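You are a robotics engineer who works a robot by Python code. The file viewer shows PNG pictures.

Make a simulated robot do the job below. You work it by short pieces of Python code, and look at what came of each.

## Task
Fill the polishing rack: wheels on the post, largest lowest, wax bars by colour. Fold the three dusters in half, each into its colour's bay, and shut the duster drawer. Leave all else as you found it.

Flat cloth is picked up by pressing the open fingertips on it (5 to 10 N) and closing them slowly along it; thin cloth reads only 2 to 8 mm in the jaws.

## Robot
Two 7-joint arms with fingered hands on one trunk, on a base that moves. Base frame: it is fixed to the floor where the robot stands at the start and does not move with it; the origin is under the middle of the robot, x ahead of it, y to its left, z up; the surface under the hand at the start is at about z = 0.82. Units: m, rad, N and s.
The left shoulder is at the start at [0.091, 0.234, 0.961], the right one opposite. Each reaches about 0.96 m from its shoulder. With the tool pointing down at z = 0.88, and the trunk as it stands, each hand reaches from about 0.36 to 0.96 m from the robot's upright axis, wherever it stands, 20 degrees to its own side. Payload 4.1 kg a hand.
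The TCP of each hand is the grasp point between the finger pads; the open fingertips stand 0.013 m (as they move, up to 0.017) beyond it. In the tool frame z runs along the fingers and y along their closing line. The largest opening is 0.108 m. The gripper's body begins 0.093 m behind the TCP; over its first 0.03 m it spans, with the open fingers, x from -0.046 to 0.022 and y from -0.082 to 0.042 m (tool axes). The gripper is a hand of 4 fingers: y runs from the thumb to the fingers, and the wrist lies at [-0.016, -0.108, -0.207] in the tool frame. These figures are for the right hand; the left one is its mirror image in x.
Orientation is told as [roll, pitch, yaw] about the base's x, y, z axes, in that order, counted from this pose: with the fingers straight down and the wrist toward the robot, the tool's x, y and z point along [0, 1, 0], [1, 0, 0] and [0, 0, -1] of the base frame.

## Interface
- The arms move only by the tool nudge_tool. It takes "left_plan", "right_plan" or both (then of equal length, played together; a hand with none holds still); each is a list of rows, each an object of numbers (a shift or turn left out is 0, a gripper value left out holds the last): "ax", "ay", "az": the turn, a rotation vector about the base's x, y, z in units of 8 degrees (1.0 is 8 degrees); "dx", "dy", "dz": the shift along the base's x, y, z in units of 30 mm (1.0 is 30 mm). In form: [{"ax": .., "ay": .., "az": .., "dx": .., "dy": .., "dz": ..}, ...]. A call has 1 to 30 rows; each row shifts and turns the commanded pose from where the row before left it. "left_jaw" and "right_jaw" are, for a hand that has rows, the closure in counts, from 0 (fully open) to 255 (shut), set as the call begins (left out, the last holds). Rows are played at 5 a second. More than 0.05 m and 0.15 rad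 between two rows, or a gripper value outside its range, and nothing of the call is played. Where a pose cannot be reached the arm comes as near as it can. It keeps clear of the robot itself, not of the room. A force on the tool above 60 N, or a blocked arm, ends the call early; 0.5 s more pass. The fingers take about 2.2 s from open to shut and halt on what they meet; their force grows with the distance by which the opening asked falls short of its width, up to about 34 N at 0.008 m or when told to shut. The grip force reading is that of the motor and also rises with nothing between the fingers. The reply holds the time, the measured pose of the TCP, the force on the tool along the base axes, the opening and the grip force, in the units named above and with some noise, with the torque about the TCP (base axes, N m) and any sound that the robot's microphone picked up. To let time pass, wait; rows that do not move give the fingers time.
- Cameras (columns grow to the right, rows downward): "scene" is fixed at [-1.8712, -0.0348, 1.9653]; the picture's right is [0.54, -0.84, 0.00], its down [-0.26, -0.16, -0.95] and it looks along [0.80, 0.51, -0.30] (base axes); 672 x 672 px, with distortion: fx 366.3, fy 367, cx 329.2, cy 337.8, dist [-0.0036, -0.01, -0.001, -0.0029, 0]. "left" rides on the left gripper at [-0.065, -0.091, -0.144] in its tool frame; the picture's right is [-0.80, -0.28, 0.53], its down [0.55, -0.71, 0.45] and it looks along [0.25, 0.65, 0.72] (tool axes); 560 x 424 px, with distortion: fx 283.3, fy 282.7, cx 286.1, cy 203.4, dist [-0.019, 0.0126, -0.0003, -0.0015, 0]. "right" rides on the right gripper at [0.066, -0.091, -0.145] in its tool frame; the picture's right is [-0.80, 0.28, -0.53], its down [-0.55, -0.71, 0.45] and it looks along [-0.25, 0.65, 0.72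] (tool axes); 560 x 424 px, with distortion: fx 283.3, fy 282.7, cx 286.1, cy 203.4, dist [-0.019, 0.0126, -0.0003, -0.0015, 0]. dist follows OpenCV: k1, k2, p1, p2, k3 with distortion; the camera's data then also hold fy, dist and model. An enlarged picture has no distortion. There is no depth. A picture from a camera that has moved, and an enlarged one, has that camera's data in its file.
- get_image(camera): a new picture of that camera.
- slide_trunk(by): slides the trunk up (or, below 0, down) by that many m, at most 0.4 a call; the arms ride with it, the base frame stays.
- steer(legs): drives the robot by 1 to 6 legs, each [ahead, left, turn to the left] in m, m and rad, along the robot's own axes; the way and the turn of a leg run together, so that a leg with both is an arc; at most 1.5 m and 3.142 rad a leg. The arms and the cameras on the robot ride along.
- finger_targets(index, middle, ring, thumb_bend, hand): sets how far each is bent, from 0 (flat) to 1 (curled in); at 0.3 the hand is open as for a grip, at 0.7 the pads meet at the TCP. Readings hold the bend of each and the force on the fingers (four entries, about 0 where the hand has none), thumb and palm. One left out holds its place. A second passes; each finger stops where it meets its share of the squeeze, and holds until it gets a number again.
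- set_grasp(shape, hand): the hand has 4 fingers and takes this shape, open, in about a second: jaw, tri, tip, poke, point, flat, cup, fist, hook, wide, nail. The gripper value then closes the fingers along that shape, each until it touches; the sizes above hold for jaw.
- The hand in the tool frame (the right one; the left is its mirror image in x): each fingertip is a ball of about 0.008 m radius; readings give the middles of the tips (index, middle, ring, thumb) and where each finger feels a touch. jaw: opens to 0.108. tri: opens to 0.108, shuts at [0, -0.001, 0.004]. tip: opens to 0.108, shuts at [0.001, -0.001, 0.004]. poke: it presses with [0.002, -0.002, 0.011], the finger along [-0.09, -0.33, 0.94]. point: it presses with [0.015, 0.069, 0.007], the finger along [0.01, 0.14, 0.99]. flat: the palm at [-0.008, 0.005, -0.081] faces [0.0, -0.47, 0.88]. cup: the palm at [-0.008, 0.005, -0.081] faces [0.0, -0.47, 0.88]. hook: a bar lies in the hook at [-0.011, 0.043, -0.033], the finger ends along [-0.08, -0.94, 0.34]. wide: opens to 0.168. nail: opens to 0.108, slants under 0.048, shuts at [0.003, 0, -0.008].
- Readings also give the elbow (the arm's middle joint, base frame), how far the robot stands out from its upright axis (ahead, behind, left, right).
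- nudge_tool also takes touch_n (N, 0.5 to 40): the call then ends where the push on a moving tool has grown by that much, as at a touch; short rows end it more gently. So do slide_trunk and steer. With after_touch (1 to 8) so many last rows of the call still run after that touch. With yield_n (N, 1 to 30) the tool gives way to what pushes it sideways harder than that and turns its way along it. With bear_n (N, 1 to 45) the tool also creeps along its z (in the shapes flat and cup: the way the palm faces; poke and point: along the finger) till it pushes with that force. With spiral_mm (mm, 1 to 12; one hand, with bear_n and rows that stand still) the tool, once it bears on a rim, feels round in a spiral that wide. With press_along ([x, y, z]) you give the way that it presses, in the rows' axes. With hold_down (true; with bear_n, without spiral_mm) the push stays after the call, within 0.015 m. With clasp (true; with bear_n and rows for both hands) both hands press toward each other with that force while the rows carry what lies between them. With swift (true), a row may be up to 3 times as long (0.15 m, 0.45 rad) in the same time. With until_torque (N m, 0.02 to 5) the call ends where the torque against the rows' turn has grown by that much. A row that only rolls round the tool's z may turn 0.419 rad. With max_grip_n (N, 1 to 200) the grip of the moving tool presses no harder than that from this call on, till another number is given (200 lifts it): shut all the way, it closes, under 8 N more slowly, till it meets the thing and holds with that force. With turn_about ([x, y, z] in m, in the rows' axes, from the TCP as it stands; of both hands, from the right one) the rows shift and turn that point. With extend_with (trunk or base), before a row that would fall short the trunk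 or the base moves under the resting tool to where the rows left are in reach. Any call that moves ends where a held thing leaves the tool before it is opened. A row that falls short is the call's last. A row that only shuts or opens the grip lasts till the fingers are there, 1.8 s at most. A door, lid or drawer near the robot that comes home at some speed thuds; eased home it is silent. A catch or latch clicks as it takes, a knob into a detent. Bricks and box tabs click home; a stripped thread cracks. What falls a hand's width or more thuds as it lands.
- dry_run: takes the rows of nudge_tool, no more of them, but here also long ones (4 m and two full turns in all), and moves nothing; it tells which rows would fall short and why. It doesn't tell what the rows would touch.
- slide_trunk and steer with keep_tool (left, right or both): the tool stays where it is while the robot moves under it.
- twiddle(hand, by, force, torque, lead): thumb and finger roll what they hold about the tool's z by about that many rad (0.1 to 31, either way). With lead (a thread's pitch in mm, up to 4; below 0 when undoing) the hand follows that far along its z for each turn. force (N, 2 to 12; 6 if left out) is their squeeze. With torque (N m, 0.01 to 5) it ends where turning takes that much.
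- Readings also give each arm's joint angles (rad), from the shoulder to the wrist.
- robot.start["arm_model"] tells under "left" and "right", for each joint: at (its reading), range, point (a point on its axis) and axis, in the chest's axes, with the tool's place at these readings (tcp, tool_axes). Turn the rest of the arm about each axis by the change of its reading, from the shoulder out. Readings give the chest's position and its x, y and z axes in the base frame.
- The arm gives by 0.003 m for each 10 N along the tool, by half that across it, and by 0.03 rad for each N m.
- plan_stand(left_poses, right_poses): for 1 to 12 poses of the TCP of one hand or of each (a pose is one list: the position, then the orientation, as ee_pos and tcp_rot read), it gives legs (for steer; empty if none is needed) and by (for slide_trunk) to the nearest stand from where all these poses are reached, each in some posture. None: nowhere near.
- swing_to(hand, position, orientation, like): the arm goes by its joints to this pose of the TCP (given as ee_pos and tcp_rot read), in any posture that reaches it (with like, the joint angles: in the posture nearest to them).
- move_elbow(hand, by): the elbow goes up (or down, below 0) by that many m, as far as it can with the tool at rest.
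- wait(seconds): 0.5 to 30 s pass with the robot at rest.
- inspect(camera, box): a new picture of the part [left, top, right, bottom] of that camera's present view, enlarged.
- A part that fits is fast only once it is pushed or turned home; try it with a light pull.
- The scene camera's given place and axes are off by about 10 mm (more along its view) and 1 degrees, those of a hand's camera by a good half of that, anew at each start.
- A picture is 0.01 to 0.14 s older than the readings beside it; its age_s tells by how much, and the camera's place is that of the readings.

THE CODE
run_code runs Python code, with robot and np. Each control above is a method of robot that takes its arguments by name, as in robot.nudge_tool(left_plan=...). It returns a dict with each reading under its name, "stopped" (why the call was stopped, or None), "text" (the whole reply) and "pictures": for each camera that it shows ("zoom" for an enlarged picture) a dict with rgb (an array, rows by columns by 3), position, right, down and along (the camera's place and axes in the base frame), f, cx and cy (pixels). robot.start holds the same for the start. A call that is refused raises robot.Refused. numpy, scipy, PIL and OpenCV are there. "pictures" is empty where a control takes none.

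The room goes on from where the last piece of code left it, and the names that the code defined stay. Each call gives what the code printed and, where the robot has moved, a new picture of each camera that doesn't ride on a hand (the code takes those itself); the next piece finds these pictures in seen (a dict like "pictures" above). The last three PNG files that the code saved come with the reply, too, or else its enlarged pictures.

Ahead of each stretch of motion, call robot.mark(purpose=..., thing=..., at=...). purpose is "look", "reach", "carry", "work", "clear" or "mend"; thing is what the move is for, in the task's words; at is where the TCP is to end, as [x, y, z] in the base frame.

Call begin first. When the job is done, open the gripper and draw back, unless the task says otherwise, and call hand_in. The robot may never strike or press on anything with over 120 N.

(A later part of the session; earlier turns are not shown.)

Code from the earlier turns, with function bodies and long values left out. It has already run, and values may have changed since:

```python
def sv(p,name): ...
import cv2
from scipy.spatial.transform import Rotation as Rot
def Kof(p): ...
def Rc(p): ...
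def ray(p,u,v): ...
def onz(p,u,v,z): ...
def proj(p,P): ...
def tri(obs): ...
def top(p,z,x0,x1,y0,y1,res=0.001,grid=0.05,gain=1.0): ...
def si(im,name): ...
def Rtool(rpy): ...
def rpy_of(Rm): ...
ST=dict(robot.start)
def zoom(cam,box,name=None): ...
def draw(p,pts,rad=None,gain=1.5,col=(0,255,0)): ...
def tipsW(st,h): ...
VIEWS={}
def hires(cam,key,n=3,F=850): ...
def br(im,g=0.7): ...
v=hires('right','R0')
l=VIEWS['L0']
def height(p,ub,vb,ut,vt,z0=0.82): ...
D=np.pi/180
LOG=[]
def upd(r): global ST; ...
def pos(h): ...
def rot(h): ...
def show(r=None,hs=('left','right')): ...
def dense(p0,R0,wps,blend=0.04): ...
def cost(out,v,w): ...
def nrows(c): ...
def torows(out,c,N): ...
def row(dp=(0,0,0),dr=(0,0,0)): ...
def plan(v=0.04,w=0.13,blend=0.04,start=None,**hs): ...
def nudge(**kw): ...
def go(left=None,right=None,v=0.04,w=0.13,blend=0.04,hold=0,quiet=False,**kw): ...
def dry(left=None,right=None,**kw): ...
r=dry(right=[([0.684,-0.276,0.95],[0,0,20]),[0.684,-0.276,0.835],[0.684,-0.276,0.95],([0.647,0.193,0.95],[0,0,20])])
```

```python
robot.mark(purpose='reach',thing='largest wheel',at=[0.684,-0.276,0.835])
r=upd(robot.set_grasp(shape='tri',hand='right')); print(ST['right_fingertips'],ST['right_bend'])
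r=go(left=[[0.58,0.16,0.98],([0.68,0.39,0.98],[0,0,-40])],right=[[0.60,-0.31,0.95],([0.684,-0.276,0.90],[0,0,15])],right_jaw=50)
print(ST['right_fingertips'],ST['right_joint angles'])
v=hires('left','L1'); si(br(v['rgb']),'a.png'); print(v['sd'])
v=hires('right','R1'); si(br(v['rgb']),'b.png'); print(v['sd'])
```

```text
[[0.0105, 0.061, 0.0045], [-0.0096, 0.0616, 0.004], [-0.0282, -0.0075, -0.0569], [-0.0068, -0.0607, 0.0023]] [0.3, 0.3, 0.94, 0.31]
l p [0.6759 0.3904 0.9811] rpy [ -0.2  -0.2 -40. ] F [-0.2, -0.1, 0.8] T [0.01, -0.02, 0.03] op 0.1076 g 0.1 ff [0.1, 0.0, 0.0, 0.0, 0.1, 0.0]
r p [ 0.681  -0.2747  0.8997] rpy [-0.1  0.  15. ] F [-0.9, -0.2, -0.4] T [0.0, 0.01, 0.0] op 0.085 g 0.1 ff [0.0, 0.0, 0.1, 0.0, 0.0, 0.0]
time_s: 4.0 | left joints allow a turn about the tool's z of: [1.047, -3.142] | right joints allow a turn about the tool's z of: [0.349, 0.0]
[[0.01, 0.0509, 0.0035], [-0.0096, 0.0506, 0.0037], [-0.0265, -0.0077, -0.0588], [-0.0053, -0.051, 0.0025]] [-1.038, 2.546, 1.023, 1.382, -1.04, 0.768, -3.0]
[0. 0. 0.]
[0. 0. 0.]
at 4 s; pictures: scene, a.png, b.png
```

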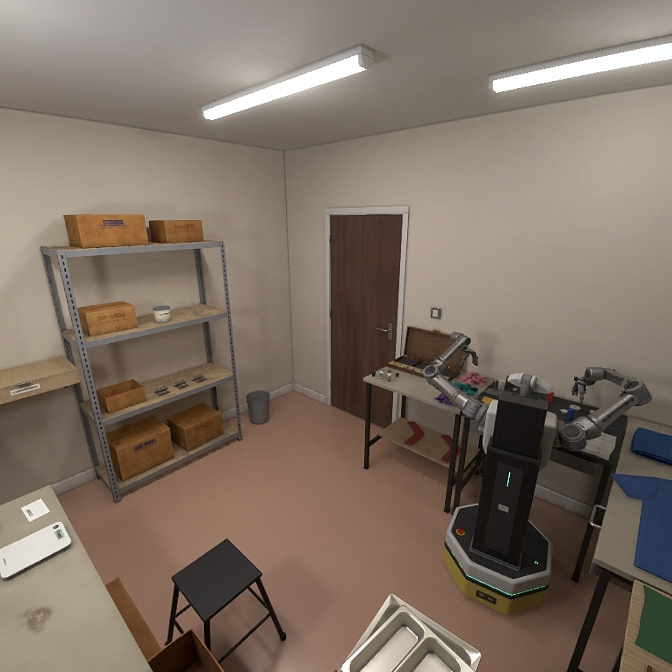

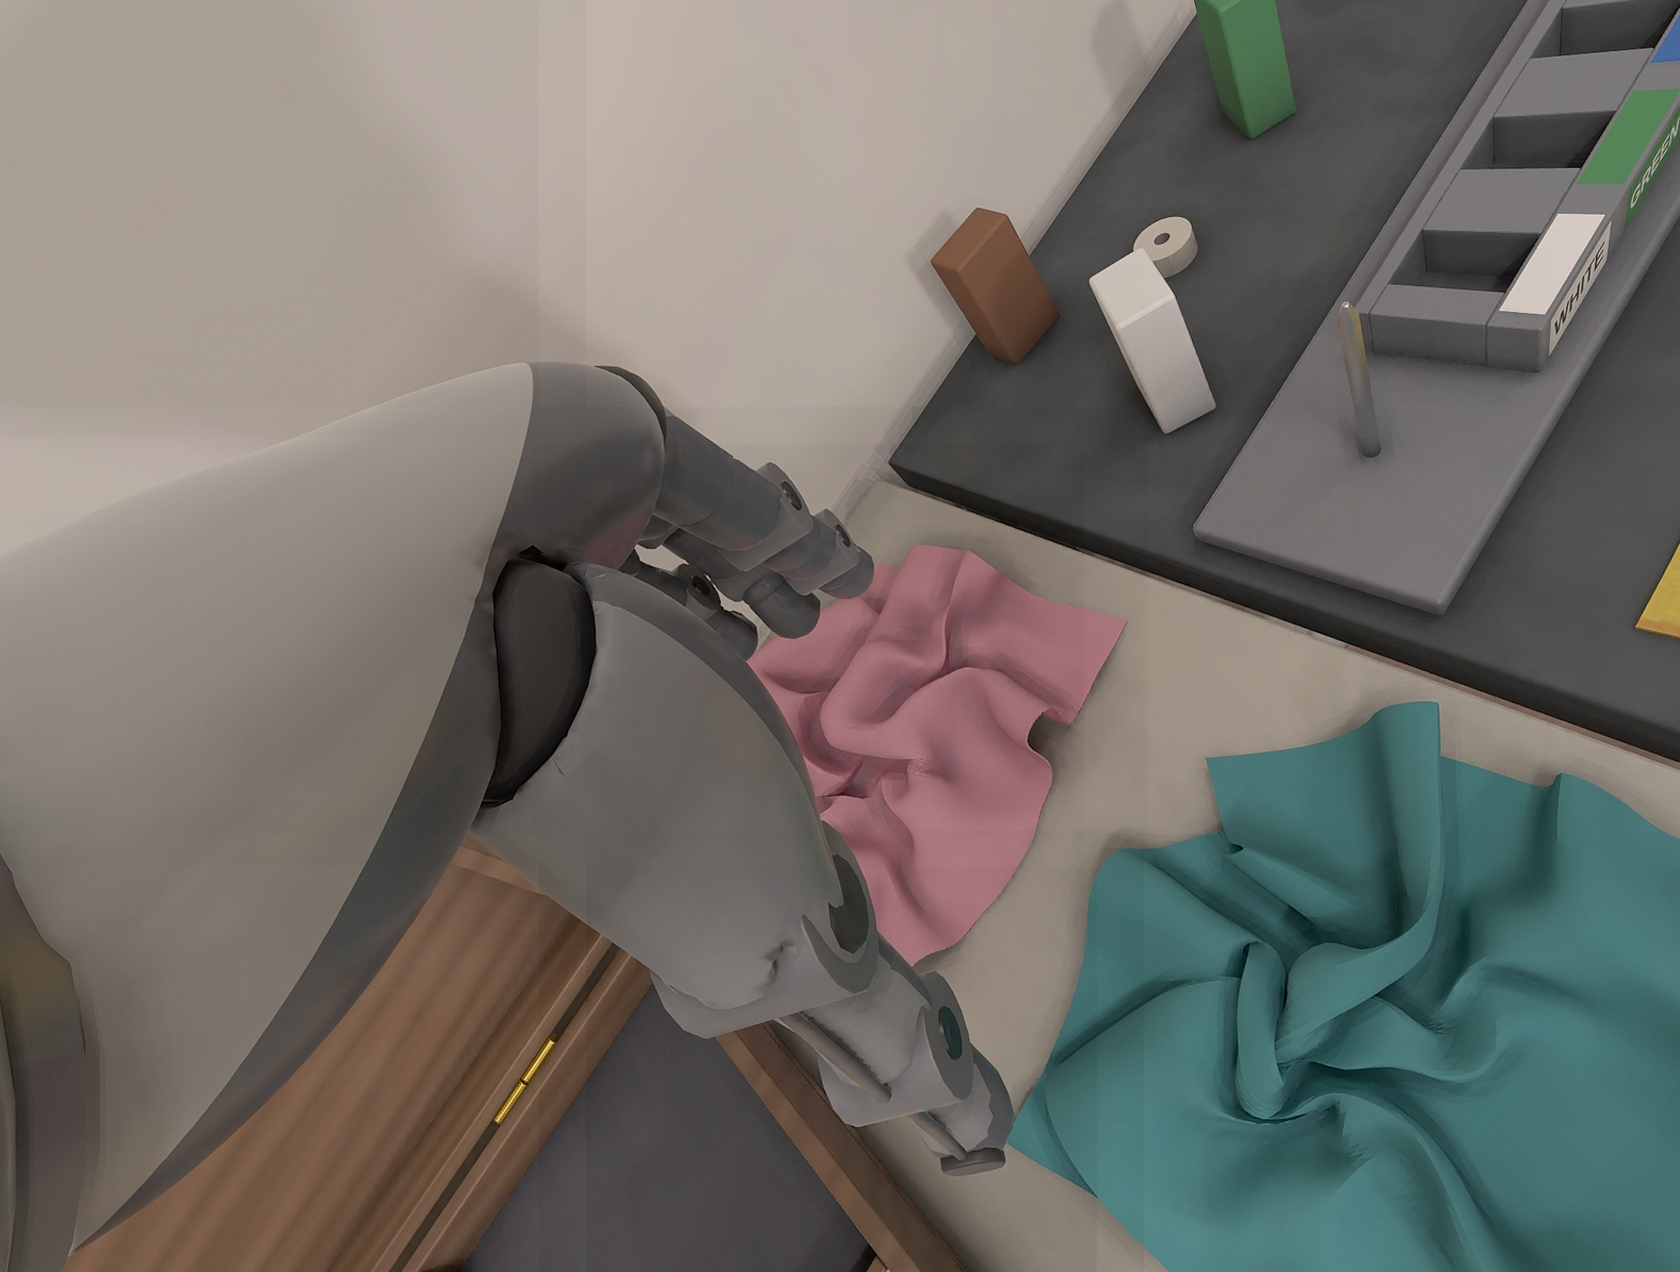

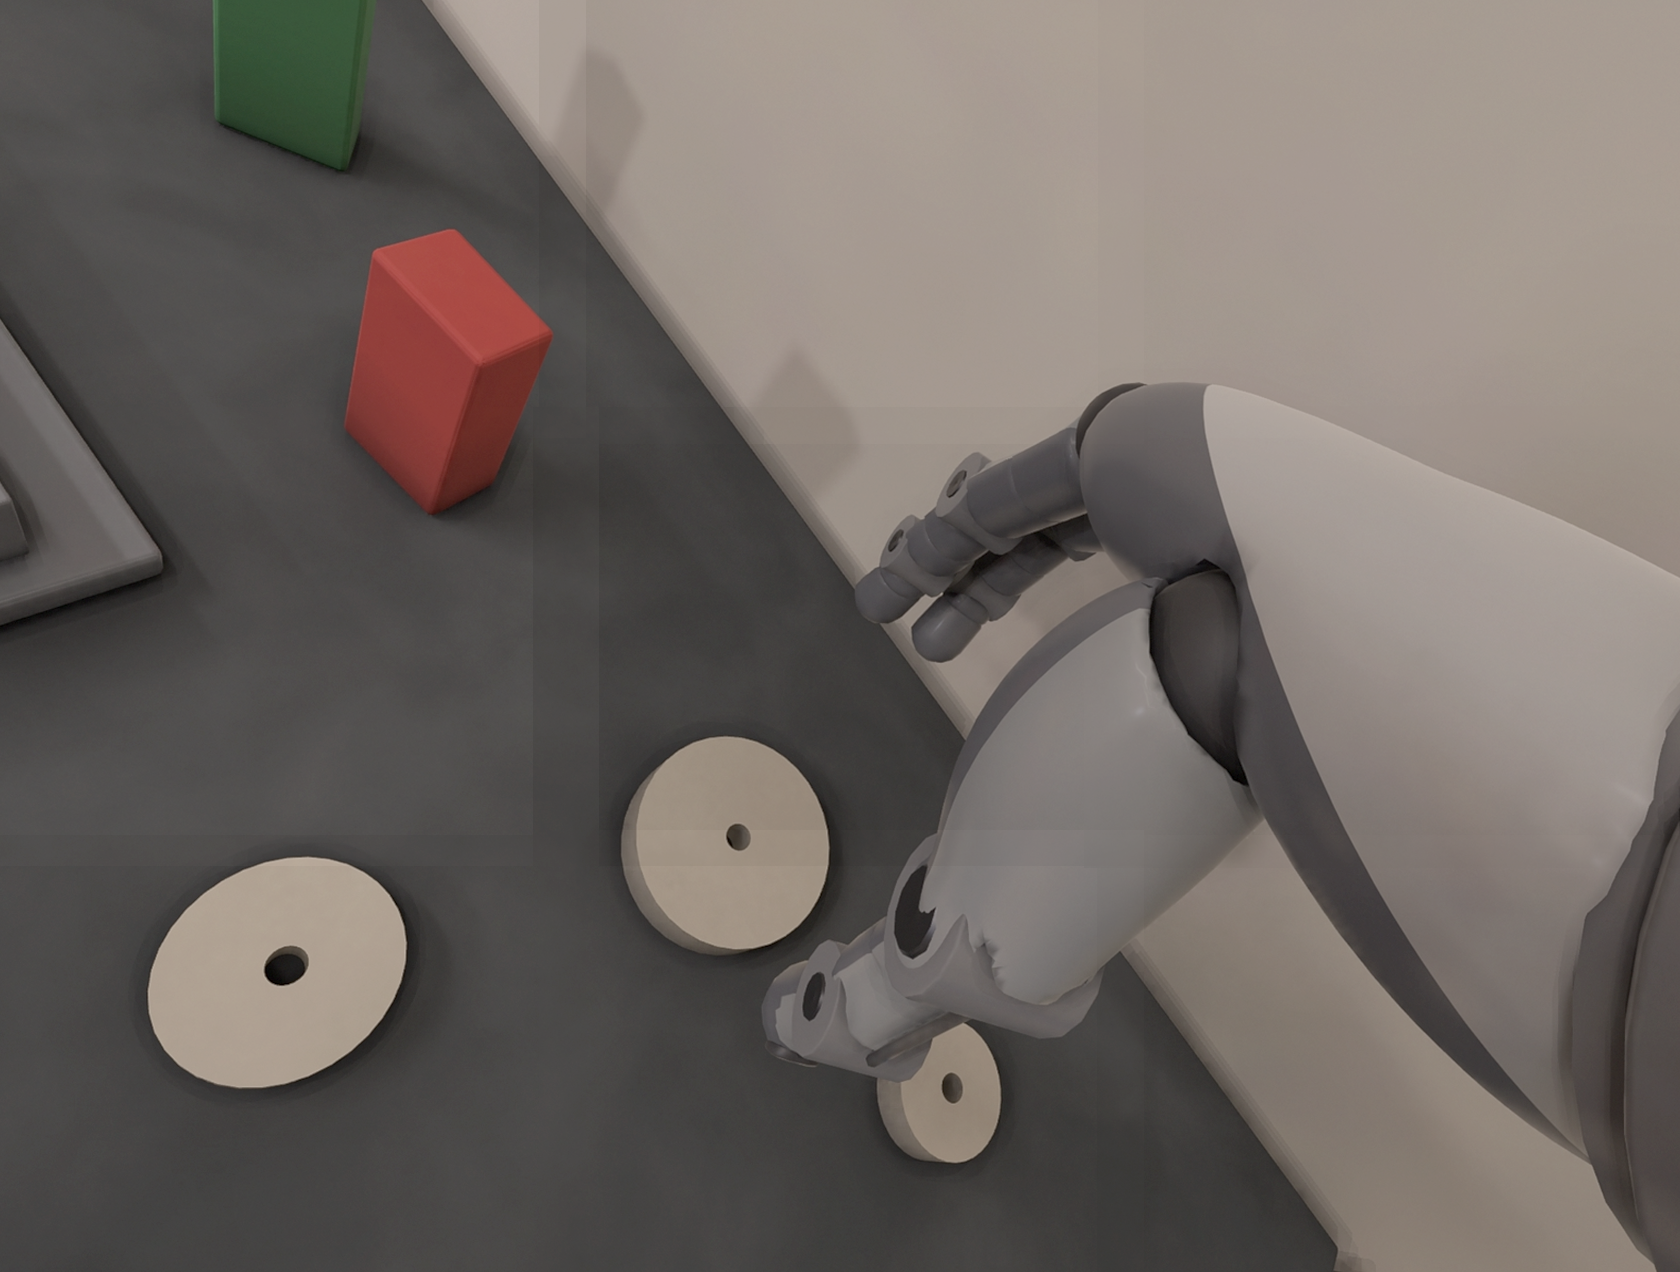

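```python
from scipy.optimize import least_squares
AM=robot.start['arm_model']
def chest(): return np.array(ST['chest position']),np.array(ST['chest axes']).T
def fk(h,q,ch=None,full=False):
    m=AM[h]; Rm=np.eye(3);t=np.zeros(3); pts=[];axs=[]
    for i in range(7):
        a=np.array(m['axis'][i]);a/=np.linalg.norm(a);p=np.array(m['point'][i])
        pts.append(Rm@p+t);axs.append(Rm@a)
        Ri=Rot.from_rotvec(a*(q[i]-m['at'][i])).as_matrix()
        t=Rm@(p-Ri@p)+t; Rm=Rm@Ri
    c,C=ch if ch is not None else chest()
    P=C@(Rm@np.array(m['tcp'])+t)+c; T=C@Rm@np.array(m['tool_axes']).T
    if full: return P,T,np.array(pts)@C.T+c,np.array(axs)@C.T
    return P,T
def ik(h,P,T,q0,ch=None,it=60):
    lo,hi=np.array(AM[h]['range']).T; q=np.clip(np.array(q0,float),lo,hi)
    for k in range(it):
        p,t,pts,ax=fk(h,q,ch,True)
        e=np.r_[P-p,0.3*Rot.from_matrix(T@t.T).as_rotvec()]
        if np.linalg.norm(e)<3e-4: return q,True
        J=np.vstack([np.cross(ax,p-pts).T,0.3*ax.T])
        dq=J.T@np.linalg.solve(J@J.T+1e-3*np.eye(6),e)
        act=((q<=lo+1e-6)&(dq<0))|((q>=hi-1e-6)&(dq>0))
        if act.any():
            J[:,act]=0; dq=J.T@np.linalg.solve(J@J.T+1e-3*np.eye(6),e)
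        q=np.clip(q+dq*min(1,0.5/np.abs(dq).max()),lo,hi)
    return q,False
def sols(h,P,rpy,n=40,ch=None,seed=0):
    lo,hi=np.array(AM[h]['range']).T; rg=np.random.default_rng(seed); out=[]
    for k in range(n):
        q,ok=ik(h,np.array(P),Rtool(np.array(rpy)*D),rg.uniform(lo,hi),ch)
        if ok: out.append((np.minimum(q-lo,hi-q).min(),q,fk(h,q,ch,True)[2][3]))
    return sorted(out,key=lambda x:-x[0])
for h in('left','right'):
    P,T=fk(h,ST[h+'_joint angles']); print(h,P,pos(h),rpy_of(T)/D,ST[h+'_joint angles'],ST[h+'_elbow'])
print(ST['chest position'],ST['chest axes'],ST['robot x, y, heading'])
for P,y in [([0.684,-0.276,0.835],0),([0.647,0.193,0.9],0),([0.647,0.193,0.9],30)]:
    s=sols('right',P,[0,0,y],60); print(P,y)
    for sg in(1,-1):
        for m,q,e in [x for x in s if x[1][5]*sg>0][:4]: print('  ',round(m,2),np.round(q,2),e)
```

```text
left [0.6752 0.3914 0.9827] [0.6759 0.3904 0.9811] [ -0.1609  -0.4931 -40.0879] [1.26, 1.272, -0.553, 1.531, 1.717, -1.518, -0.103] [0.316, 0.5386, 1.0081]
right [ 0.6795 -0.2741  0.9039] [ 0.681  -0.2747  0.8997] [-0.2413 -0.099  14.8759] [-1.038, 2.546, 1.023, 1.382, -1.04, 0.768, -3.0] [0.283, -0.4717, 1.1482]
[0.0042, 0.0008, 0.9438] [[1.0, 0.0, -0.004], [0.0, 1.0, -0.0004], [0.004, 0.0004, 1.0]] [0.0019, -0.0051, 0.003]
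code10:27: RuntimeWarning: divide by zero encountered in scalar divide
  q=np.clip(q+dq*min(1,0.5/np.abs(dq).max()),lo,hi)
[0.684, -0.276, 0.835] 0
   0.55 [ 1.25  1.19 -0.88  1.62 -1.92  1.32 -2.45] [ 0.3435 -0.5223  0.9825]
   0.55 [ 1.23  1.18 -0.85  1.62 -1.94  1.34 -2.45] [ 0.3446 -0.5218  0.9771]
   0.55 [ 1.23  1.18 -0.84  1.62 -1.94  1.34 -2.46] [ 0.3447 -0.5217  0.9762]
   0.16 [ 0.9   0.71 -0.03  1.66 -2.46  1.85 -2.82] [ 0.3823 -0.4389  0.8125]
   0.51 [ 1.07  1.11 -0.75  1.98  1.02 -1.49  1.  ] [ 0.347  -0.518   0.9223]
   0.51 [ 1.34  1.26 -1.17  2.    1.12 -1.24  1.13] [ 0.3309 -0.5302  1.0063]
   0.36 [ 0.96  0.97 -0.55  1.97  0.92 -1.65  0.9 ] [ 0.3591 -0.4952  0.8706]
   0.25 [ 2.16  1.21 -2.31  2.    1.21 -0.66  1.39] [ 0.3128 -0.4655  1.1792]
[0.647, 0.193, 0.9] 0
   0.67 [ 2.06  0.27 -1.53  1.04 -1.63  1.31 -1.91] [ 0.4276 -0.1347  1.1336]
   0.66 [ 2.21  0.26 -1.83  1.05 -1.34  1.12 -1.92] [ 0.3999 -0.1172  1.1741]
   0.48 [ 1.88  0.24 -1.18  1.05 -1.97  1.52 -1.95] [ 0.4512 -0.1423  1.0762]
   0.37 [ 2.38  0.19 -2.19  1.08 -0.94  0.9  -2.02] [ 0.3597 -0.0847  1.2098]
   0.71 [ 2.13  0.31 -1.67  1.48  1.49 -1.23  1.67] [ 0.4167 -0.1406  1.158 ]
   0.7 [ 2.16  0.3  -1.71  1.48  1.52 -1.19  1.67] [ 0.4103 -0.1366  1.1672]
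   0.68 [ 2.28  0.27 -1.87  1.48  1.66 -1.04  1.67] [ 0.3843 -0.117   1.1968]
   0.61 [ 1.99  0.3  -1.48  1.48  1.34 -1.4   1.64] [ 0.4405 -0.1525  1.1141]
[0.647, 0.193, 0.9] 30
   0.56 [ 1.97  0.39 -1.49  1.12 -1.52  1.05 -2.44] [ 0.4444 -0.1855  1.1182]
   0.55 [ 1.82  0.35 -1.19  1.12 -1.78  1.24 -2.46] [ 0.4619 -0.1893  1.067 ]
   0.52 [ 1.73  0.31 -1.02  1.13 -1.93  1.35 -2.49] [ 0.4685 -0.1859  1.0348]
   0.45 [ 2.22  0.36 -1.98  1.15 -1.02  0.74 -2.55] [ 0.4017 -0.1555  1.1883]
   0.82 [ 2.09  0.42 -1.67  1.56  1.51 -0.9   1.18] [ 0.4255 -0.1869  1.1582]
   0.8 [ 1.86  0.4  -1.37  1.55  1.3  -1.18  1.13] [ 0.458  -0.2022  1.0847]
   0.69 [ 2.24  0.39 -1.87  1.56  1.67 -0.72  1.18] [ 0.3959 -0.1623  1.1989]
   0.64 [ 2.28  0.37 -1.93  1.55  1.72 -0.67  1.17] [ 0.3874 -0.1541  1.2078]
at 4 s; pictures: none, as the robot has not moved
```

```python
for y in (0,-15,-30):
    r=dry(right=[([0.684,-0.276,0.835],[0,0,y]),[0.684,-0.276,0.94],([0.647,0.193,0.94],[0,0,0])])
r=dry(right=[([0.684,-0.276,0.835],[0,0,0]),[0.684,-0.276,0.94],[0.5,-0.3,0.95],([0.647,0.193,0.94],[0,0,0])])
```

```text
17 right hand would fall short: row 5, 6, 7, 8, 9, 10, 11, 12, 13, 14, 15, 16, 17 (row 5: joint 1, 2 at its end (1 is at the shoulder); short by 0.025 m and 0.0 rad; another posture of the arm reaches the last pose; with extend_with the robot looks for a place from which the rows are in reach)
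right fingertips at the last pose, as now bent (base frame): [[0.701, 0.203, 0.938], [0.701, 0.183, 0.938], [0.642, 0.166, 1.001], [0.599, 0.187, 0.94]]
19 right hand would fall short: row 3, 4, 7, 8, 9, 10, 11, 12, 13, 14, 15, 16, 17, 18, 19 (row 3: joint 1, 2 at its end (1 is at the shoulder); short by 0.007 m and 0.052 rad; another posture of the arm reaches the last pose; with extend_with the robot looks for a place from which the rows are in reach)
right fingertips at the last pose, as now bent (base frame): [[0.701, 0.203, 0.938], [0.701, 0.183, 0.938], [0.641, 0.166, 1.001], [0.599, 0.187, 0.94]]
21 right hand would fall short: row 4, 5, 6, 8, 9, 10, 11, 12, 13, 14, 15, 16, 17, 18, 19, 20, 21 (row 4: joint 1, 2 at its end (1 is at the shoulder); short by 0.011 m and 0.122 rad; another posture of the arm reaches the last pose; with extend_with the robot looks for a place from which the rows are in reach)
right fingertips at the last pose, as now bent (base frame): [[0.701, 0.203, 0.938], [0.701, 0.183, 0.938], [0.642, 0.166, 1.001], [0.599, 0.187, 0.94]]
23 right hand would fall short: row 13, 14, 15, 16, 17, 18, 19, 20, 21, 22, 23 (row 13: joint 2 at its end (1 is at the shoulder); short by 0.01 m and 0.0 rad; another posture of the arm reaches the last pose; with extend_with the robot looks for a place from which the rows are in reach)
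right fingertips at the last pose, as now bent (base frame): [[0.701, 0.203, 0.939], [0.701, 0.183, 0.939], [0.642, 0.166, 1.002], [0.599, 0.187, 0.94]]
at 4 s; pictures: scene
```

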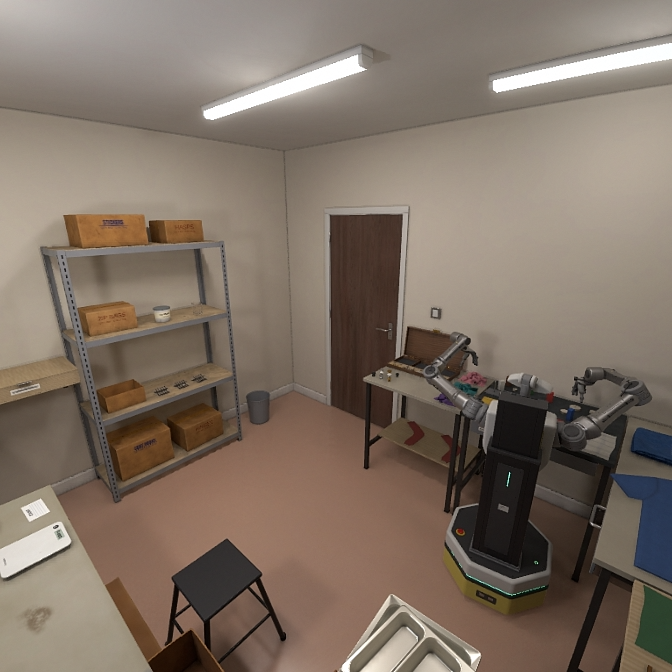

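```python
def jpath(h,q0,q1,n=9):
    for t in np.linspace(0,1,n):
        q=np.array(q0)*(1-t)+np.array(q1)*t
        P,T,pts,_=fk(h,q,None,True); print('  ',round(t,2),P,np.round(rpy_of(T)/D),'elb',np.round(pts[3],2),'wr',np.round(pts[5],2))
q0=np.array(ST['right_joint angles'])
for P,y,qs in [([0.684,-0.276,0.92],0,[1.25,1.19,-0.88,1.62,-1.92,1.32,-2.45]),([0.684,-0.276,0.92],0,[1.8,1.19,-1.6,1.62,-1.5,.9,-2.45]),([0.684,-0.276,0.92],0,[1.07,1.11,-0.75,1.98,1.02,-1.49,1.])]:
    q1,ok=ik('right',np.array(P),Rtool([0,0,y*D]),qs); print(ok,q1); jpath('right',q0,q1)
```

```text
True [ 1.3863  1.1948 -0.8472  1.534  -1.8453  1.4441 -2.5169]
   0.0 [ 0.6795 -0.2741  0.9039] [-0. -0. 15.] elb [ 0.29 -0.47  1.15] wr [ 0.58 -0.32  1.11]
   0.12 [ 0.6527 -0.3984  0.9805] [-6. -5.  3.] elb [ 0.21 -0.5   1.18] wr [ 0.53 -0.4   1.18]
   0.25 [ 0.6067 -0.5005  1.017 ] [-4. -9. -8.] elb [ 0.15 -0.54  1.16] wr [ 0.47 -0.48  1.21]
   0.38 [ 0.5686 -0.5665  1.007 ] [  1.  -9. -17.] elb [ 0.11 -0.58  1.12] wr [ 0.43 -0.54  1.19]
   0.5 [ 0.5592 -0.5858  0.966 ] [  7.  -6. -21.] elb [ 0.11 -0.6   1.07] wr [ 0.42 -0.58  1.16]
   0.62 [ 0.5817 -0.5555  0.9204] [ 11.  -2. -20.] elb [ 0.14 -0.61  1.01] wr [ 0.45 -0.57  1.12]
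   0.75 [ 0.6223 -0.4825  0.8931] [ 12.   1. -15.] elb [ 0.2  -0.6   0.98] wr [ 0.5  -0.51  1.09]
   0.88 [ 0.6611 -0.3827  0.8937] [ 9.  2. -7.] elb [ 0.28 -0.57  0.98] wr [ 0.55 -0.42  1.1 ]
   1.0 [ 0.6837 -0.276   0.9199] [ 0. -0. -0.] elb [ 0.35 -0.51  1.02] wr [ 0.58 -0.29  1.13]
True [ 1.8834  1.2956 -1.6465  1.5337 -1.5341  1.0702 -2.4713]
   0.0 [ 0.6795 -0.2741  0.9039] [-0. -0. 15.] elb [ 0.29 -0.47  1.15] wr [ 0.58 -0.32  1.11]
   0.12 [ 0.6557 -0.4072  0.985 ] [-5. -6.  1.] elb [ 0.21 -0.5   1.18] wr [ 0.53 -0.41  1.18]
   0.25 [ 0.6097 -0.5155  1.0207] [ -2. -11. -11.] elb [ 0.14 -0.54  1.17] wr [ 0.47 -0.5   1.2 ]
   0.38 [ 0.5761 -0.5787  1.0025] [  6. -11. -20.] elb [ 0.1  -0.57  1.13] wr [ 0.43 -0.56  1.18]
   0.5 [ 0.5777 -0.5835  0.9531] [ 14.  -7. -24.] elb [ 0.1  -0.6   1.08] wr [ 0.43 -0.59  1.14]
   0.62 [ 0.6098 -0.5312  0.9066] [ 18.  -3. -21.] elb [ 0.15 -0.6   1.04] wr [ 0.47 -0.57  1.09]
   0.75 [ 0.649  -0.4413  0.8848] [ 18.   1. -13.] elb [ 0.21 -0.59  1.03] wr [ 0.53 -0.49  1.08]
   0.88 [ 0.6747 -0.3456  0.8904] [12.  1. -5.] elb [ 0.28 -0.55  1.06] wr [ 0.57 -0.39  1.09]
   1.0 [ 0.684 -0.276  0.92 ] [-0. -0. -0.] elb [ 0.32 -0.5   1.13] wr [ 0.58 -0.29  1.13]
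True [ 1.2236  1.1166 -0.7099  1.9203  1.1516 -1.6019  0.9556]
   0.0 [ 0.6795 -0.2741  0.9039] [-0. -0. 15.] elb [ 0.29 -0.47  1.15] wr [ 0.58 -0.32  1.11]
   0.12 [ 0.6965 -0.2946  1.0641] [ 40. -11. -18.] elb [ 0.21 -0.51  1.17] wr [ 0.52 -0.39  1.19]
   0.25 [ 0.6812 -0.3779  1.2255] [ 88.   6. -40.] elb [ 0.15 -0.55  1.16] wr [ 0.46 -0.47  1.23]
   0.38 [ 0.637  -0.5214  1.3163] [141.  31. -30.] elb [ 0.11 -0.58  1.11] wr [ 0.42 -0.53  1.23]
   0.5 [ 0.6073 -0.6619  1.286 ] [-152.   32.    7.] elb [ 0.11 -0.61  1.05] wr [ 0.41 -0.57  1.19]
   0.62 [ 0.6299 -0.7125  1.1629] [-101.    6.   27.] elb [ 0.14 -0.61  0.99] wr [ 0.44 -0.58  1.15]
   0.75 [ 0.686  -0.6323  1.0301] [-59. -16.  23.] elb [ 0.2  -0.6   0.95] wr [ 0.49 -0.53  1.12]
   0.88 [ 0.7162 -0.4594  0.9486] [-20. -16.   9.] elb [ 0.28 -0.57  0.94] wr [ 0.55 -0.43  1.11]
   1.0 [ 0.6838 -0.276   0.9199] [-0. -0. -0.] elb [ 0.36 -0.51  0.97] wr [ 0.58 -0.29  1.13]
at 4 s; pictures: none, as the robot has not moved
```

```python
def dev(h,q0,q1):
    Ps=np.array([fk(h,np.array(q0)*(1-t)+np.array(q1)*t)[0] for t in np.linspace(0,1,21)])
    a,b=Ps[0],Ps[-1]; t=np.clip((Ps-a)@(b-a)/((b-a)@(b-a)+1e-9),0,1)
    return np.linalg.norm(Ps-a-np.outer(t,b-a),axis=1).max(),Ps[1:,2].min(),Ps[:,0].max()
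for P in ([0.62,-0.42,0.95],[0.6,-0.45,0.95],[0.58,-0.40,0.95],[0.55,-0.40,0.95]):
  for qs in ([0.9,1.4,-0.4,1.7,-1.9,1.4,-2.5],[0.6,1.4,0,1.7,-1.9,1.6,-2.5]):
    q1,ok=ik('right',np.array(P),Rtool([0,0,-10*D]),qs); print(P,ok,q1,np.round(dev('right',q0,q1),3))
```

```text
[0.62, -0.42, 0.95] True [ 1.0786  1.406  -0.4303  1.5872 -1.8541  1.5955 -2.6133] [0.18  0.934 0.68 ]
[0.62, -0.42, 0.95] True [ 1.0021  1.3065 -0.2415  1.5905 -1.9617  1.7125 -2.654 ] [0.189 0.935 0.68 ]
[0.6, -0.45, 0.95] True [ 0.9915  1.4924 -0.3827  1.5969 -1.7896  1.5491 -2.6604] [0.143 0.933 0.68 ]
[0.6, -0.45, 0.95] True [ 0.9048  1.3669 -0.1557  1.5995 -1.9187  1.6946 -2.7026] [0.152 0.934 0.68 ]
[0.58, -0.4, 0.95] True [ 1.0321  1.4677 -0.3891  1.7356 -1.8018  1.6171 -2.5094] [0.152 0.932 0.68 ]
[0.58, -0.4, 0.95] True [ 0.9454  1.3442 -0.1805  1.7375 -1.9132  1.7611 -2.553 ] [0.161 0.933 0.68 ]
[0.55, -0.4, 0.95] True [ 0.9662  1.5423 -0.3403  1.8178 -1.743   1.5994 -2.4716] [0.123 0.93  0.68 ]
[0.55, -0.4, 0.95] True [ 0.8738  1.3935 -0.1108  1.8183 -1.8614  1.7713 -2.5139] [0.133 0.931 0.68 ]
at 4 s; pictures: none, as the robot has not moved
```

```python
P=[0.6,-0.42,0.95]
q1,ok=ik('right',np.array(P),Rtool([0,0,-10*D]),[1.05,1.43,-0.4,1.65,-1.83,1.6,-2.58]); print(q1,dev('right',q0,q1))
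robot.mark(purpose='mend',thing='right arm posture for the wheels',at=P)
r=upd(robot.swing_to(hand='right',position=P,orientation=[0,0,-10*D],like=[float(x) for x in q1])); show(r,['right']); print(ST['right_joint angles'],ST['right_elbow'])
v=hires('right','R2'); si(br(v['rgb']),'b.png')
r=dry(right=[([0.684,-0.276,0.90],[0,0,-10]),[0.684,-0.276,0.835],[0.684,-0.276,0.94],([0.647,0.193,0.94],[0,0,0])])
```

```text
[ 1.0353  1.4476 -0.395   1.6475 -1.8231  1.5978 -2.5863] (np.float64(0.15966708018831133), np.float64(0.9329432626777813), np.float64(0.6795418013671569))
r p [ 0.6004 -0.4205  0.9504] rpy [ 0.1  0.2 -9.8] F [-0.5, -0.3, 0.9] T [0.01, 0.01, -0.01] op 0.085 g 0.0 ff [0.1, 0.0, 0.0, 0.1, 0.1, 0.1]
time_s: 8.2
[1.058, 1.463, -0.419, 1.649, -1.803, 1.592, -2.583] [0.2467, -0.5831, 1.0021]
21 every row is in reach
right fingertips at the last pose, as now bent (base frame): [[0.697, 0.203, 0.936], [0.697, 0.183, 0.936], [0.638, 0.167, 0.999], [0.595, 0.188, 0.938]]
at 8 s; pictures: scene, b.png
```

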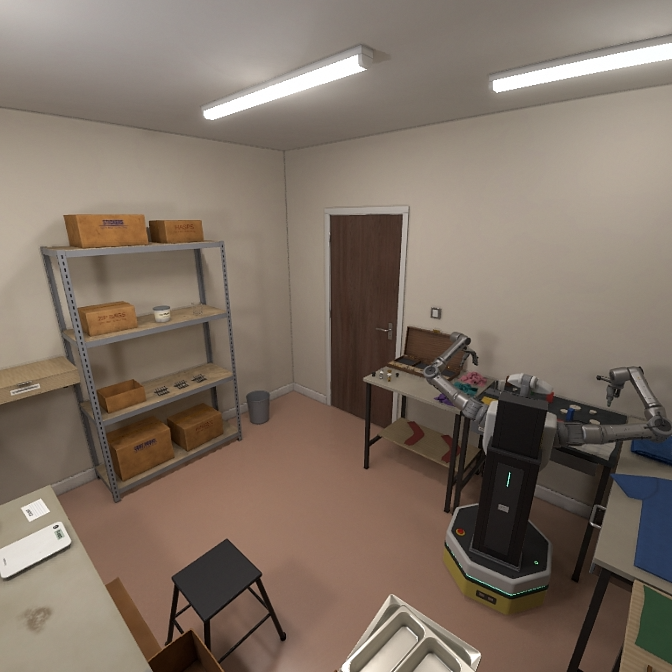

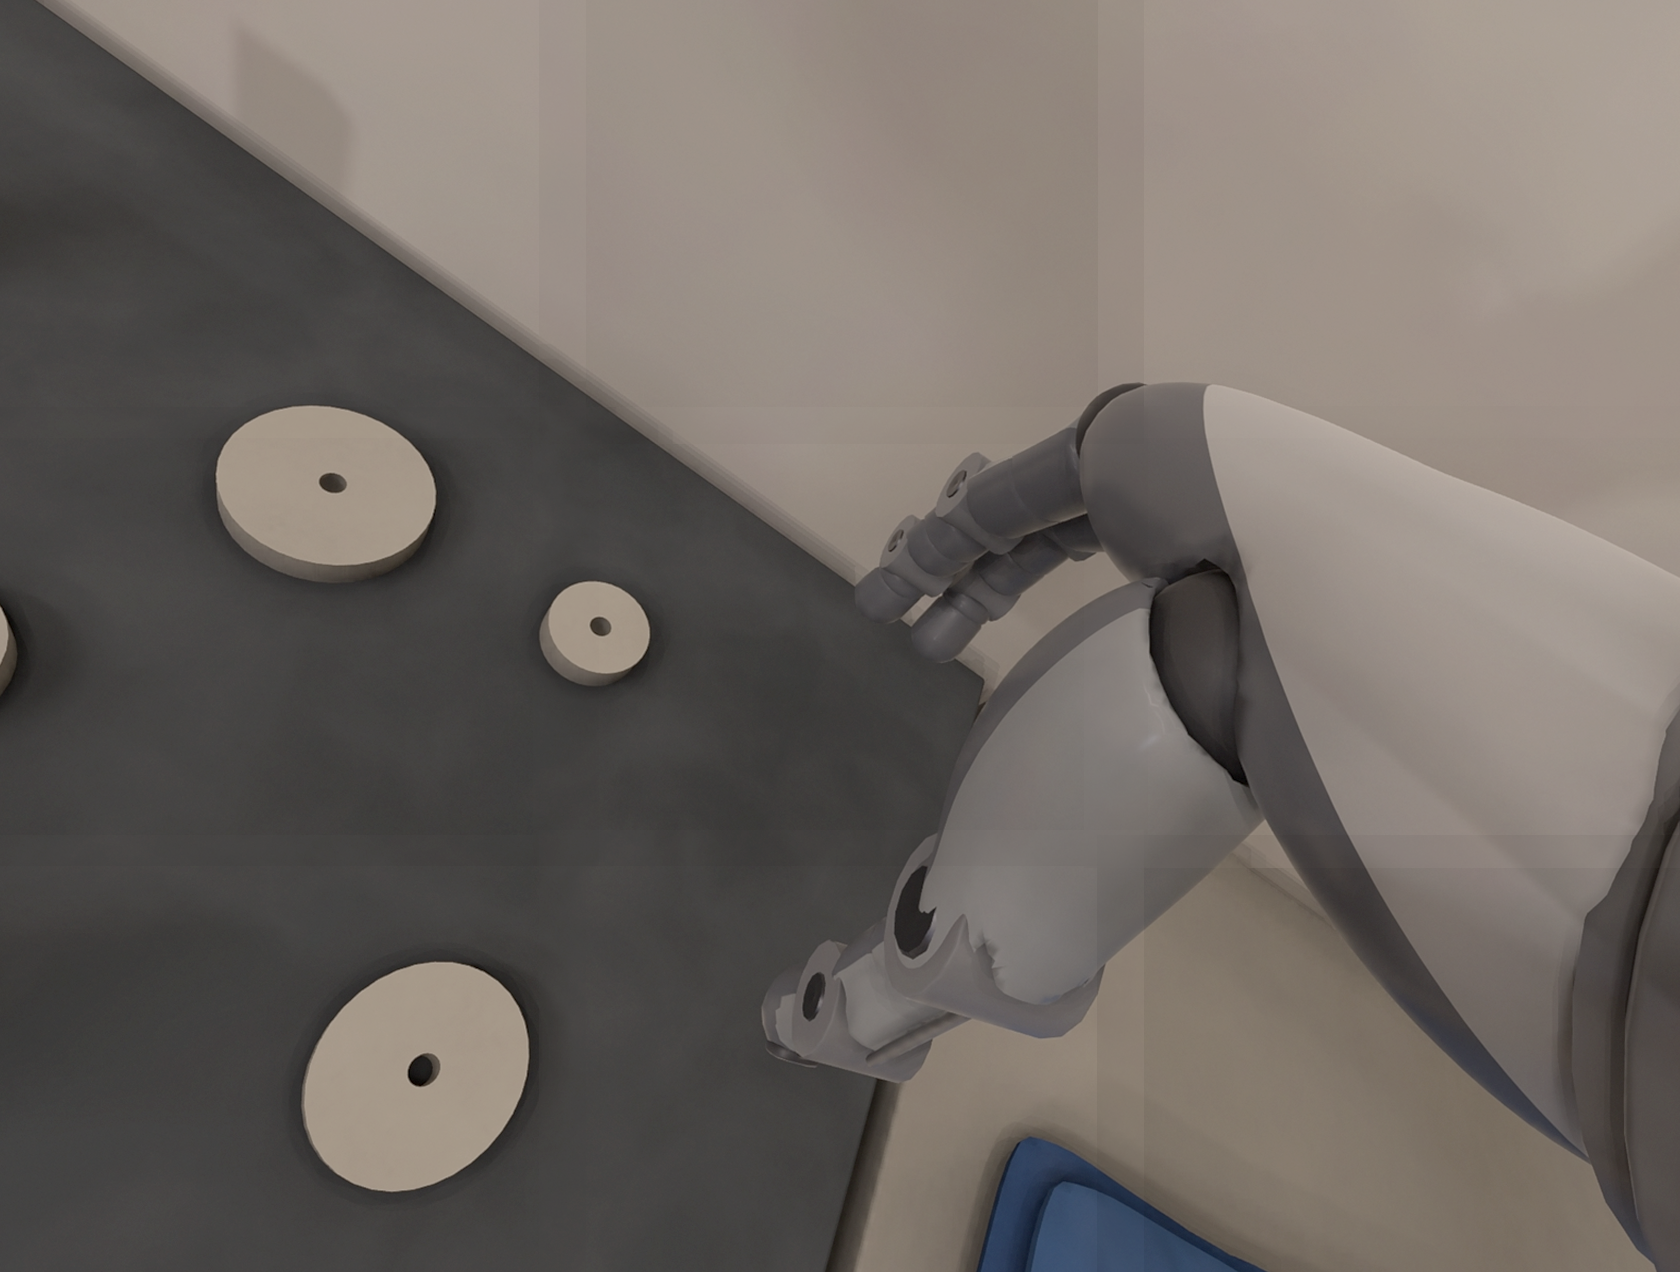

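```python
OBS={
'A':{'R0':(722,309),'R1':(738,837),'R2':(333,482)},
'B':{'R0':(868,434),'R1':(952,1088),'R2':(600,626)},
'C':{'R0':(773,634),'R2':(424,1069)},
'D':{'R0':(519,327),'R1':(286,965)},
'E':{'L0':(970,401),'L1':(1162,239)},
'wbl':{'L0':(921,764),'L1':(1502,310)},'wbr':{'L0':(1045,715),'L1':(1560,214)},'wfr':{'L0':(1056,755),'L1':(1605,215)},'wfl':{'L0':(927,802),'L1':(1541,315)},
'gbl':{'L0':(1087,699),'L1':(1578,183)},'gbr':{'L0':(1231,642),'L1':(1633,90)},'gfl':{'L0':(1097,736),'L1':(1625,185)},
'yfl':{'L0':(793,1070),'L1':(1636,627)},
'pw1':{'L0':(924,652),'L1':(1388,283)},'pw2':{'L0':(991,623),'L1':(1423,230)},
'pb':{'L0':(828,777),'L1':(1371,449)},
'g1':{'L0':(1149,326),'L1':(1252,138)},'g2':{'L0':(1208,326),'L1':(1296,113),'R1':(217,123)},
'r1':{'L0':(1582,179),'R0':(431,93),'R1':(345,428)},'r2':{'R0':(498,142),'R1':(431,515)},
}
SIG={'g1':4,'g2':4,'r1':4,'r2':4,'pb':3}
PLANES={'wheel':['A','B','C','D','E'],'lab':['wbl','wbr','wfr','wfl','gbl','gbr','gfl','pw1','pw2'],'tab':['g1','g2','r1','r2']}
MOUNT={'left':(np.array([-0.065,-0.091,-0.144]),None),'right':(np.array([0.066,-0.091,-0.145]),None)}
for h,k in(('left','L0'),('right','R0')):
    T=Rtool(robot.start[h+'_tcp_rot']); v=VIEWS[k]
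    print(h,T.T@(v['position']-np.array(robot.start[h+'_ee_pos'])),Rc(v)@T)
    MOUNT[h]=(T.T@(v['position']-np.array(robot.start[h+'_ee_pos'])),Rc(v)@T)
v=VIEWS['R2'];T=rot('right');print(T.T@(v['position']-pos('right')),Rc(v)@T)
TIPS=[('right',[0.010,0.0509,0.0035],(880,597)),('right',[-0.0096,0.0506,0.0037],(938,635)),('left',[-0.0093,0.0613,0.0036],(849,574)),('left',[0.0099,0.062,0.0036],(795,613))]
CAL={'left':np.zeros(6),'right':np.zeros(6)}
def cor(v,c=None,e=None):
    c=CAL[v['cam']] if c is None else c
    Rm=Rc(v); p=np.array(v['position'])+Rm.T@c[:3]; Rm=Rot.from_rotvec(c[3:]).as_matrix()@Rm
    if e is not None: p=p+e[:3]; Rm=Rm@Rot.from_rotvec(e[3:]).as_matrix()
    o=dict(v); o.update(position=p,right=Rm[0],down=Rm[1],along=Rm[2]); return o
def toolview(h,c=None):
    p,Rm=MOUNT[h]; return cor(dict(cam=h,position=p,right=Rm[0],down=Rm[1],along=Rm[2],f=850,cx=VIEWS['R0']['cx'],cy=VIEWS['R0']['cy']),c)
ZFIX={}
def bundle():
    global PT,PZ,VE
    names=list(OBS); vs=sorted({k for n in names for k in OBS[n]}); pl=list(PLANES)
    X0=[tri([(cor(VIEWS[k]),*uv) for k,uv in OBS[n].items()])[0] if len(OBS[n])>1 else onz(cor(VIEWS[list(OBS[n])[0]]),*list(OBS[n].values())[0],0.83) for n in names]
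    x0=np.r_[CAL['left'],CAL['right'],np.zeros(6*len(vs)),np.ravel(X0),[0.83]*len(pl)]
    def un(x):
        i=12+6*len(vs); return {'left':x[:6],'right':x[6:12]},dict(zip(vs,x[12:i].reshape(-1,6))),dict(zip(names,x[i:i+3*len(names)].reshape(-1,3))),dict(zip(pl,x[i+3*len(names):]))
    def f(x,pr=False):
        c,e,X,Z=un(x); res=[]
        for k in vs:
            cv=cor(VIEWS[k],c[VIEWS[k]['cam']],e[k]); ns=[n for n in names if k in OBS[n]]
            d=proj(cv,[X[n] for n in ns])-np.array([OBS[n][k] for n in ns])
            if pr: print(k,'rms',np.sqrt((d**2).mean()).round(2),[(n,np.round(q,1).tolist()) for n,q in zip(ns,d) if np.abs(q).max()>2.5],e[k]*1000)
            res.append((d/np.array([SIG.get(n,1.2) for n in ns])[:,None]).ravel())
            res.append(e[k]/np.r_[[0.0004]*3,[0.0015]*3])
        for h,t,uv in TIPS:
            d=proj(toolview(h,c[h]),t)[0]-uv; res.append(d/4)
            if pr: print('tip',h,d.round(1))
        for h in c: res.append(c[h]/np.r_[[0.004]*3,[0.008]*3])
        for k in pl: res.append(np.array([X[n][2]-Z[k] for n in PLANES[k]])/0.0005)
        for k,(z,s) in ZFIX.items(): res.append([(Z[k]-z)/s])
        return np.concatenate(res)
    s=least_squares(f,x0,x_scale=0.001,loss='soft_l1',f_scale=2); f(s.x,True)
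    c,VE,PT,PZ=un(s.x); CAL.update(c)
    sd=np.sqrt(np.diag(np.linalg.pinv(s.jac.T@s.jac)))
    print('cal',{h:(c[h]*1000).round(1) for h in c},'sd',(sd[:12]*1000).round(1)); print(PZ)
bundle()
for n in PT: print(n,PT[n])
```

```text
left [-0.0665 -0.0918 -0.1434] [[-0.7983 -0.2819  0.5321]
 [ 0.5478 -0.7071  0.4472]
 [ 0.2502  0.6485  0.7189]]
right [ 0.0664 -0.0911 -0.1453] [[-0.7981  0.2846 -0.531 ]
 [-0.5493 -0.7059  0.4472]
 [-0.2475  0.6486  0.7198]]
[ 0.0662 -0.0927 -0.1449] [[-0.7981  0.2837 -0.5316]
 [-0.5489 -0.7064  0.447 ]
 [-0.2487  0.6485  0.7194]]
L0 rms 0.76 [] [-0.037  -0.1268  0.0494  0.6329 -0.0688 -0.1709]
L1 rms 0.77 [] [ 0.0351  0.0702 -0.1073 -0.7066  0.1468  0.2835]
R0 rms 0.86 [] [-0.052  -0.0871 -0.0386  0.4166 -0.3976  0.0835]
R1 rms 0.57 [] [0.0692 0.0025 0.2059 0.0202 0.5743 0.1133]
R2 rms 0.3 [] [-0.0152  0.1416 -0.1047 -0.4575 -0.2815 -0.2015]
tip right [ 0.8 -1.4]
tip right [-0.7  2. ]
tip left [-0.2 -0.6]
tip left [-3.9 -0.9]
cal {'left': array([-7.1, -2. , -2. ,  2.2,  5.1, -5.8]), 'right': array([  0.4,  -0.8, -11.5,   9.1,  -0.8,   4.4])} sd [1.4 1.4 3.  4.9 4.6 3.6 1.2 1.1 2.1 3.7 4.3 3.2]
{'wheel': np.float64(0.8330724485970132), 'lab': np.float64(0.8560245005359993), 'tab': np.float64(0.821535799762947)}
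A [ 0.6833 -0.2751  0.8331]
B [ 0.6746 -0.3695  0.8329]
C [ 0.5327 -0.3704  0.8331]
D [ 0.5927 -0.218   0.833 ]
E [0.7714 0.0816 0.8331]
wbl [0.6199 0.1552 0.8565]
wbr [0.6123 0.1139 0.856 ]
wfr [0.5999 0.1165 0.856 ]
wfl [0.6084 0.1582 0.8562]
gbl [0.6098 0.1008 0.856 ]
gbr [0.6022 0.0597 0.8558]
gfl [0.5976 0.1038 0.8562]
yfl [0.5675 0.2483 0.8241]
pw1 [0.657  0.1398 0.8558]
pw2 [0.6518 0.1151 0.8557]
pb [0.6493 0.1984 0.8351]
g1 [0.7549 0.0072 0.8216]
g2 [ 0.7375 -0.0074  0.8214]
r1 [ 0.6941 -0.1135  0.8215]
r2 [ 0.6938 -0.1477  0.8216]
at 8 s; pictures: none, as the robot has not moved
```

```python
MOUNT['left']=(np.array([-0.0655,-0.091,-0.144]),MOUNT['left'][1]); MOUNT['right']=(np.array([0.0662,-0.0913,-0.145]),MOUNT['right'][1])
def sync(h):
    v=robot.get_image(camera=h)['pictures'][h]
    U,_,Vt=np.linalg.svd(Rc(v).T@MOUNT[h][1]); T=U@Vt
    P=np.array(v['position'])-T@MOUNT[h][0]
    ST[h+'_raw']=ST[h+'_ee_pos']; ST[h+'_ee_pos']=P.round(4).tolist(); ST[h+'_tcp_rot']=rpy_of(T).round(4).tolist(); return P
def nudge(**kw):
    r=upd(robot.nudge_tool(**kw)); LOG.append((kw,{k:v for k,v in r.items() if k!='pictures'}))
    for h in('left','right'): sync(h)
    return r
for h in('left','right'): print(pos(h),sync(h))
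robot.mark(purpose='reach',thing='largest wheel',at=[0.6833,-0.2751,0.833])
r=go(right=[([0.6833,-0.2751,0.90],[0,0,0]),[0.6833,-0.2751,0.843]])
print(ST['right_raw'],ST['right_joint angles'])
v=hires('right','R3'); si(draw(cor(v),list(tipsW(ST,'right'))+[PT['A']],0.008,1.2),'b.png')
```

```text
[0.6761 0.3899 0.9812] [0.6768 0.3894 0.9799]
[ 0.6004 -0.4205  0.9504] [ 0.5989 -0.4204  0.9503]
r p [ 0.6832 -0.2757  0.8417] rpy [-0.2 -0.2 -0. ] F [-1.3, 0.3, 0.1] T [-0.05, 0.02, 0.0] op 0.085 g 0.1 ff [0.0, 0.1, 0.0, 0.0, 0.0, 0.0]
time_s: 10.1 | right joints allow a turn about the tool's z of: [2.793, -0.349]
[0.6824, -0.2749, 0.8416] [1.122, 1.101, -0.607, 1.628, -2.035, 1.492, -2.51]
at 10 s; pictures: scene, b.png
```

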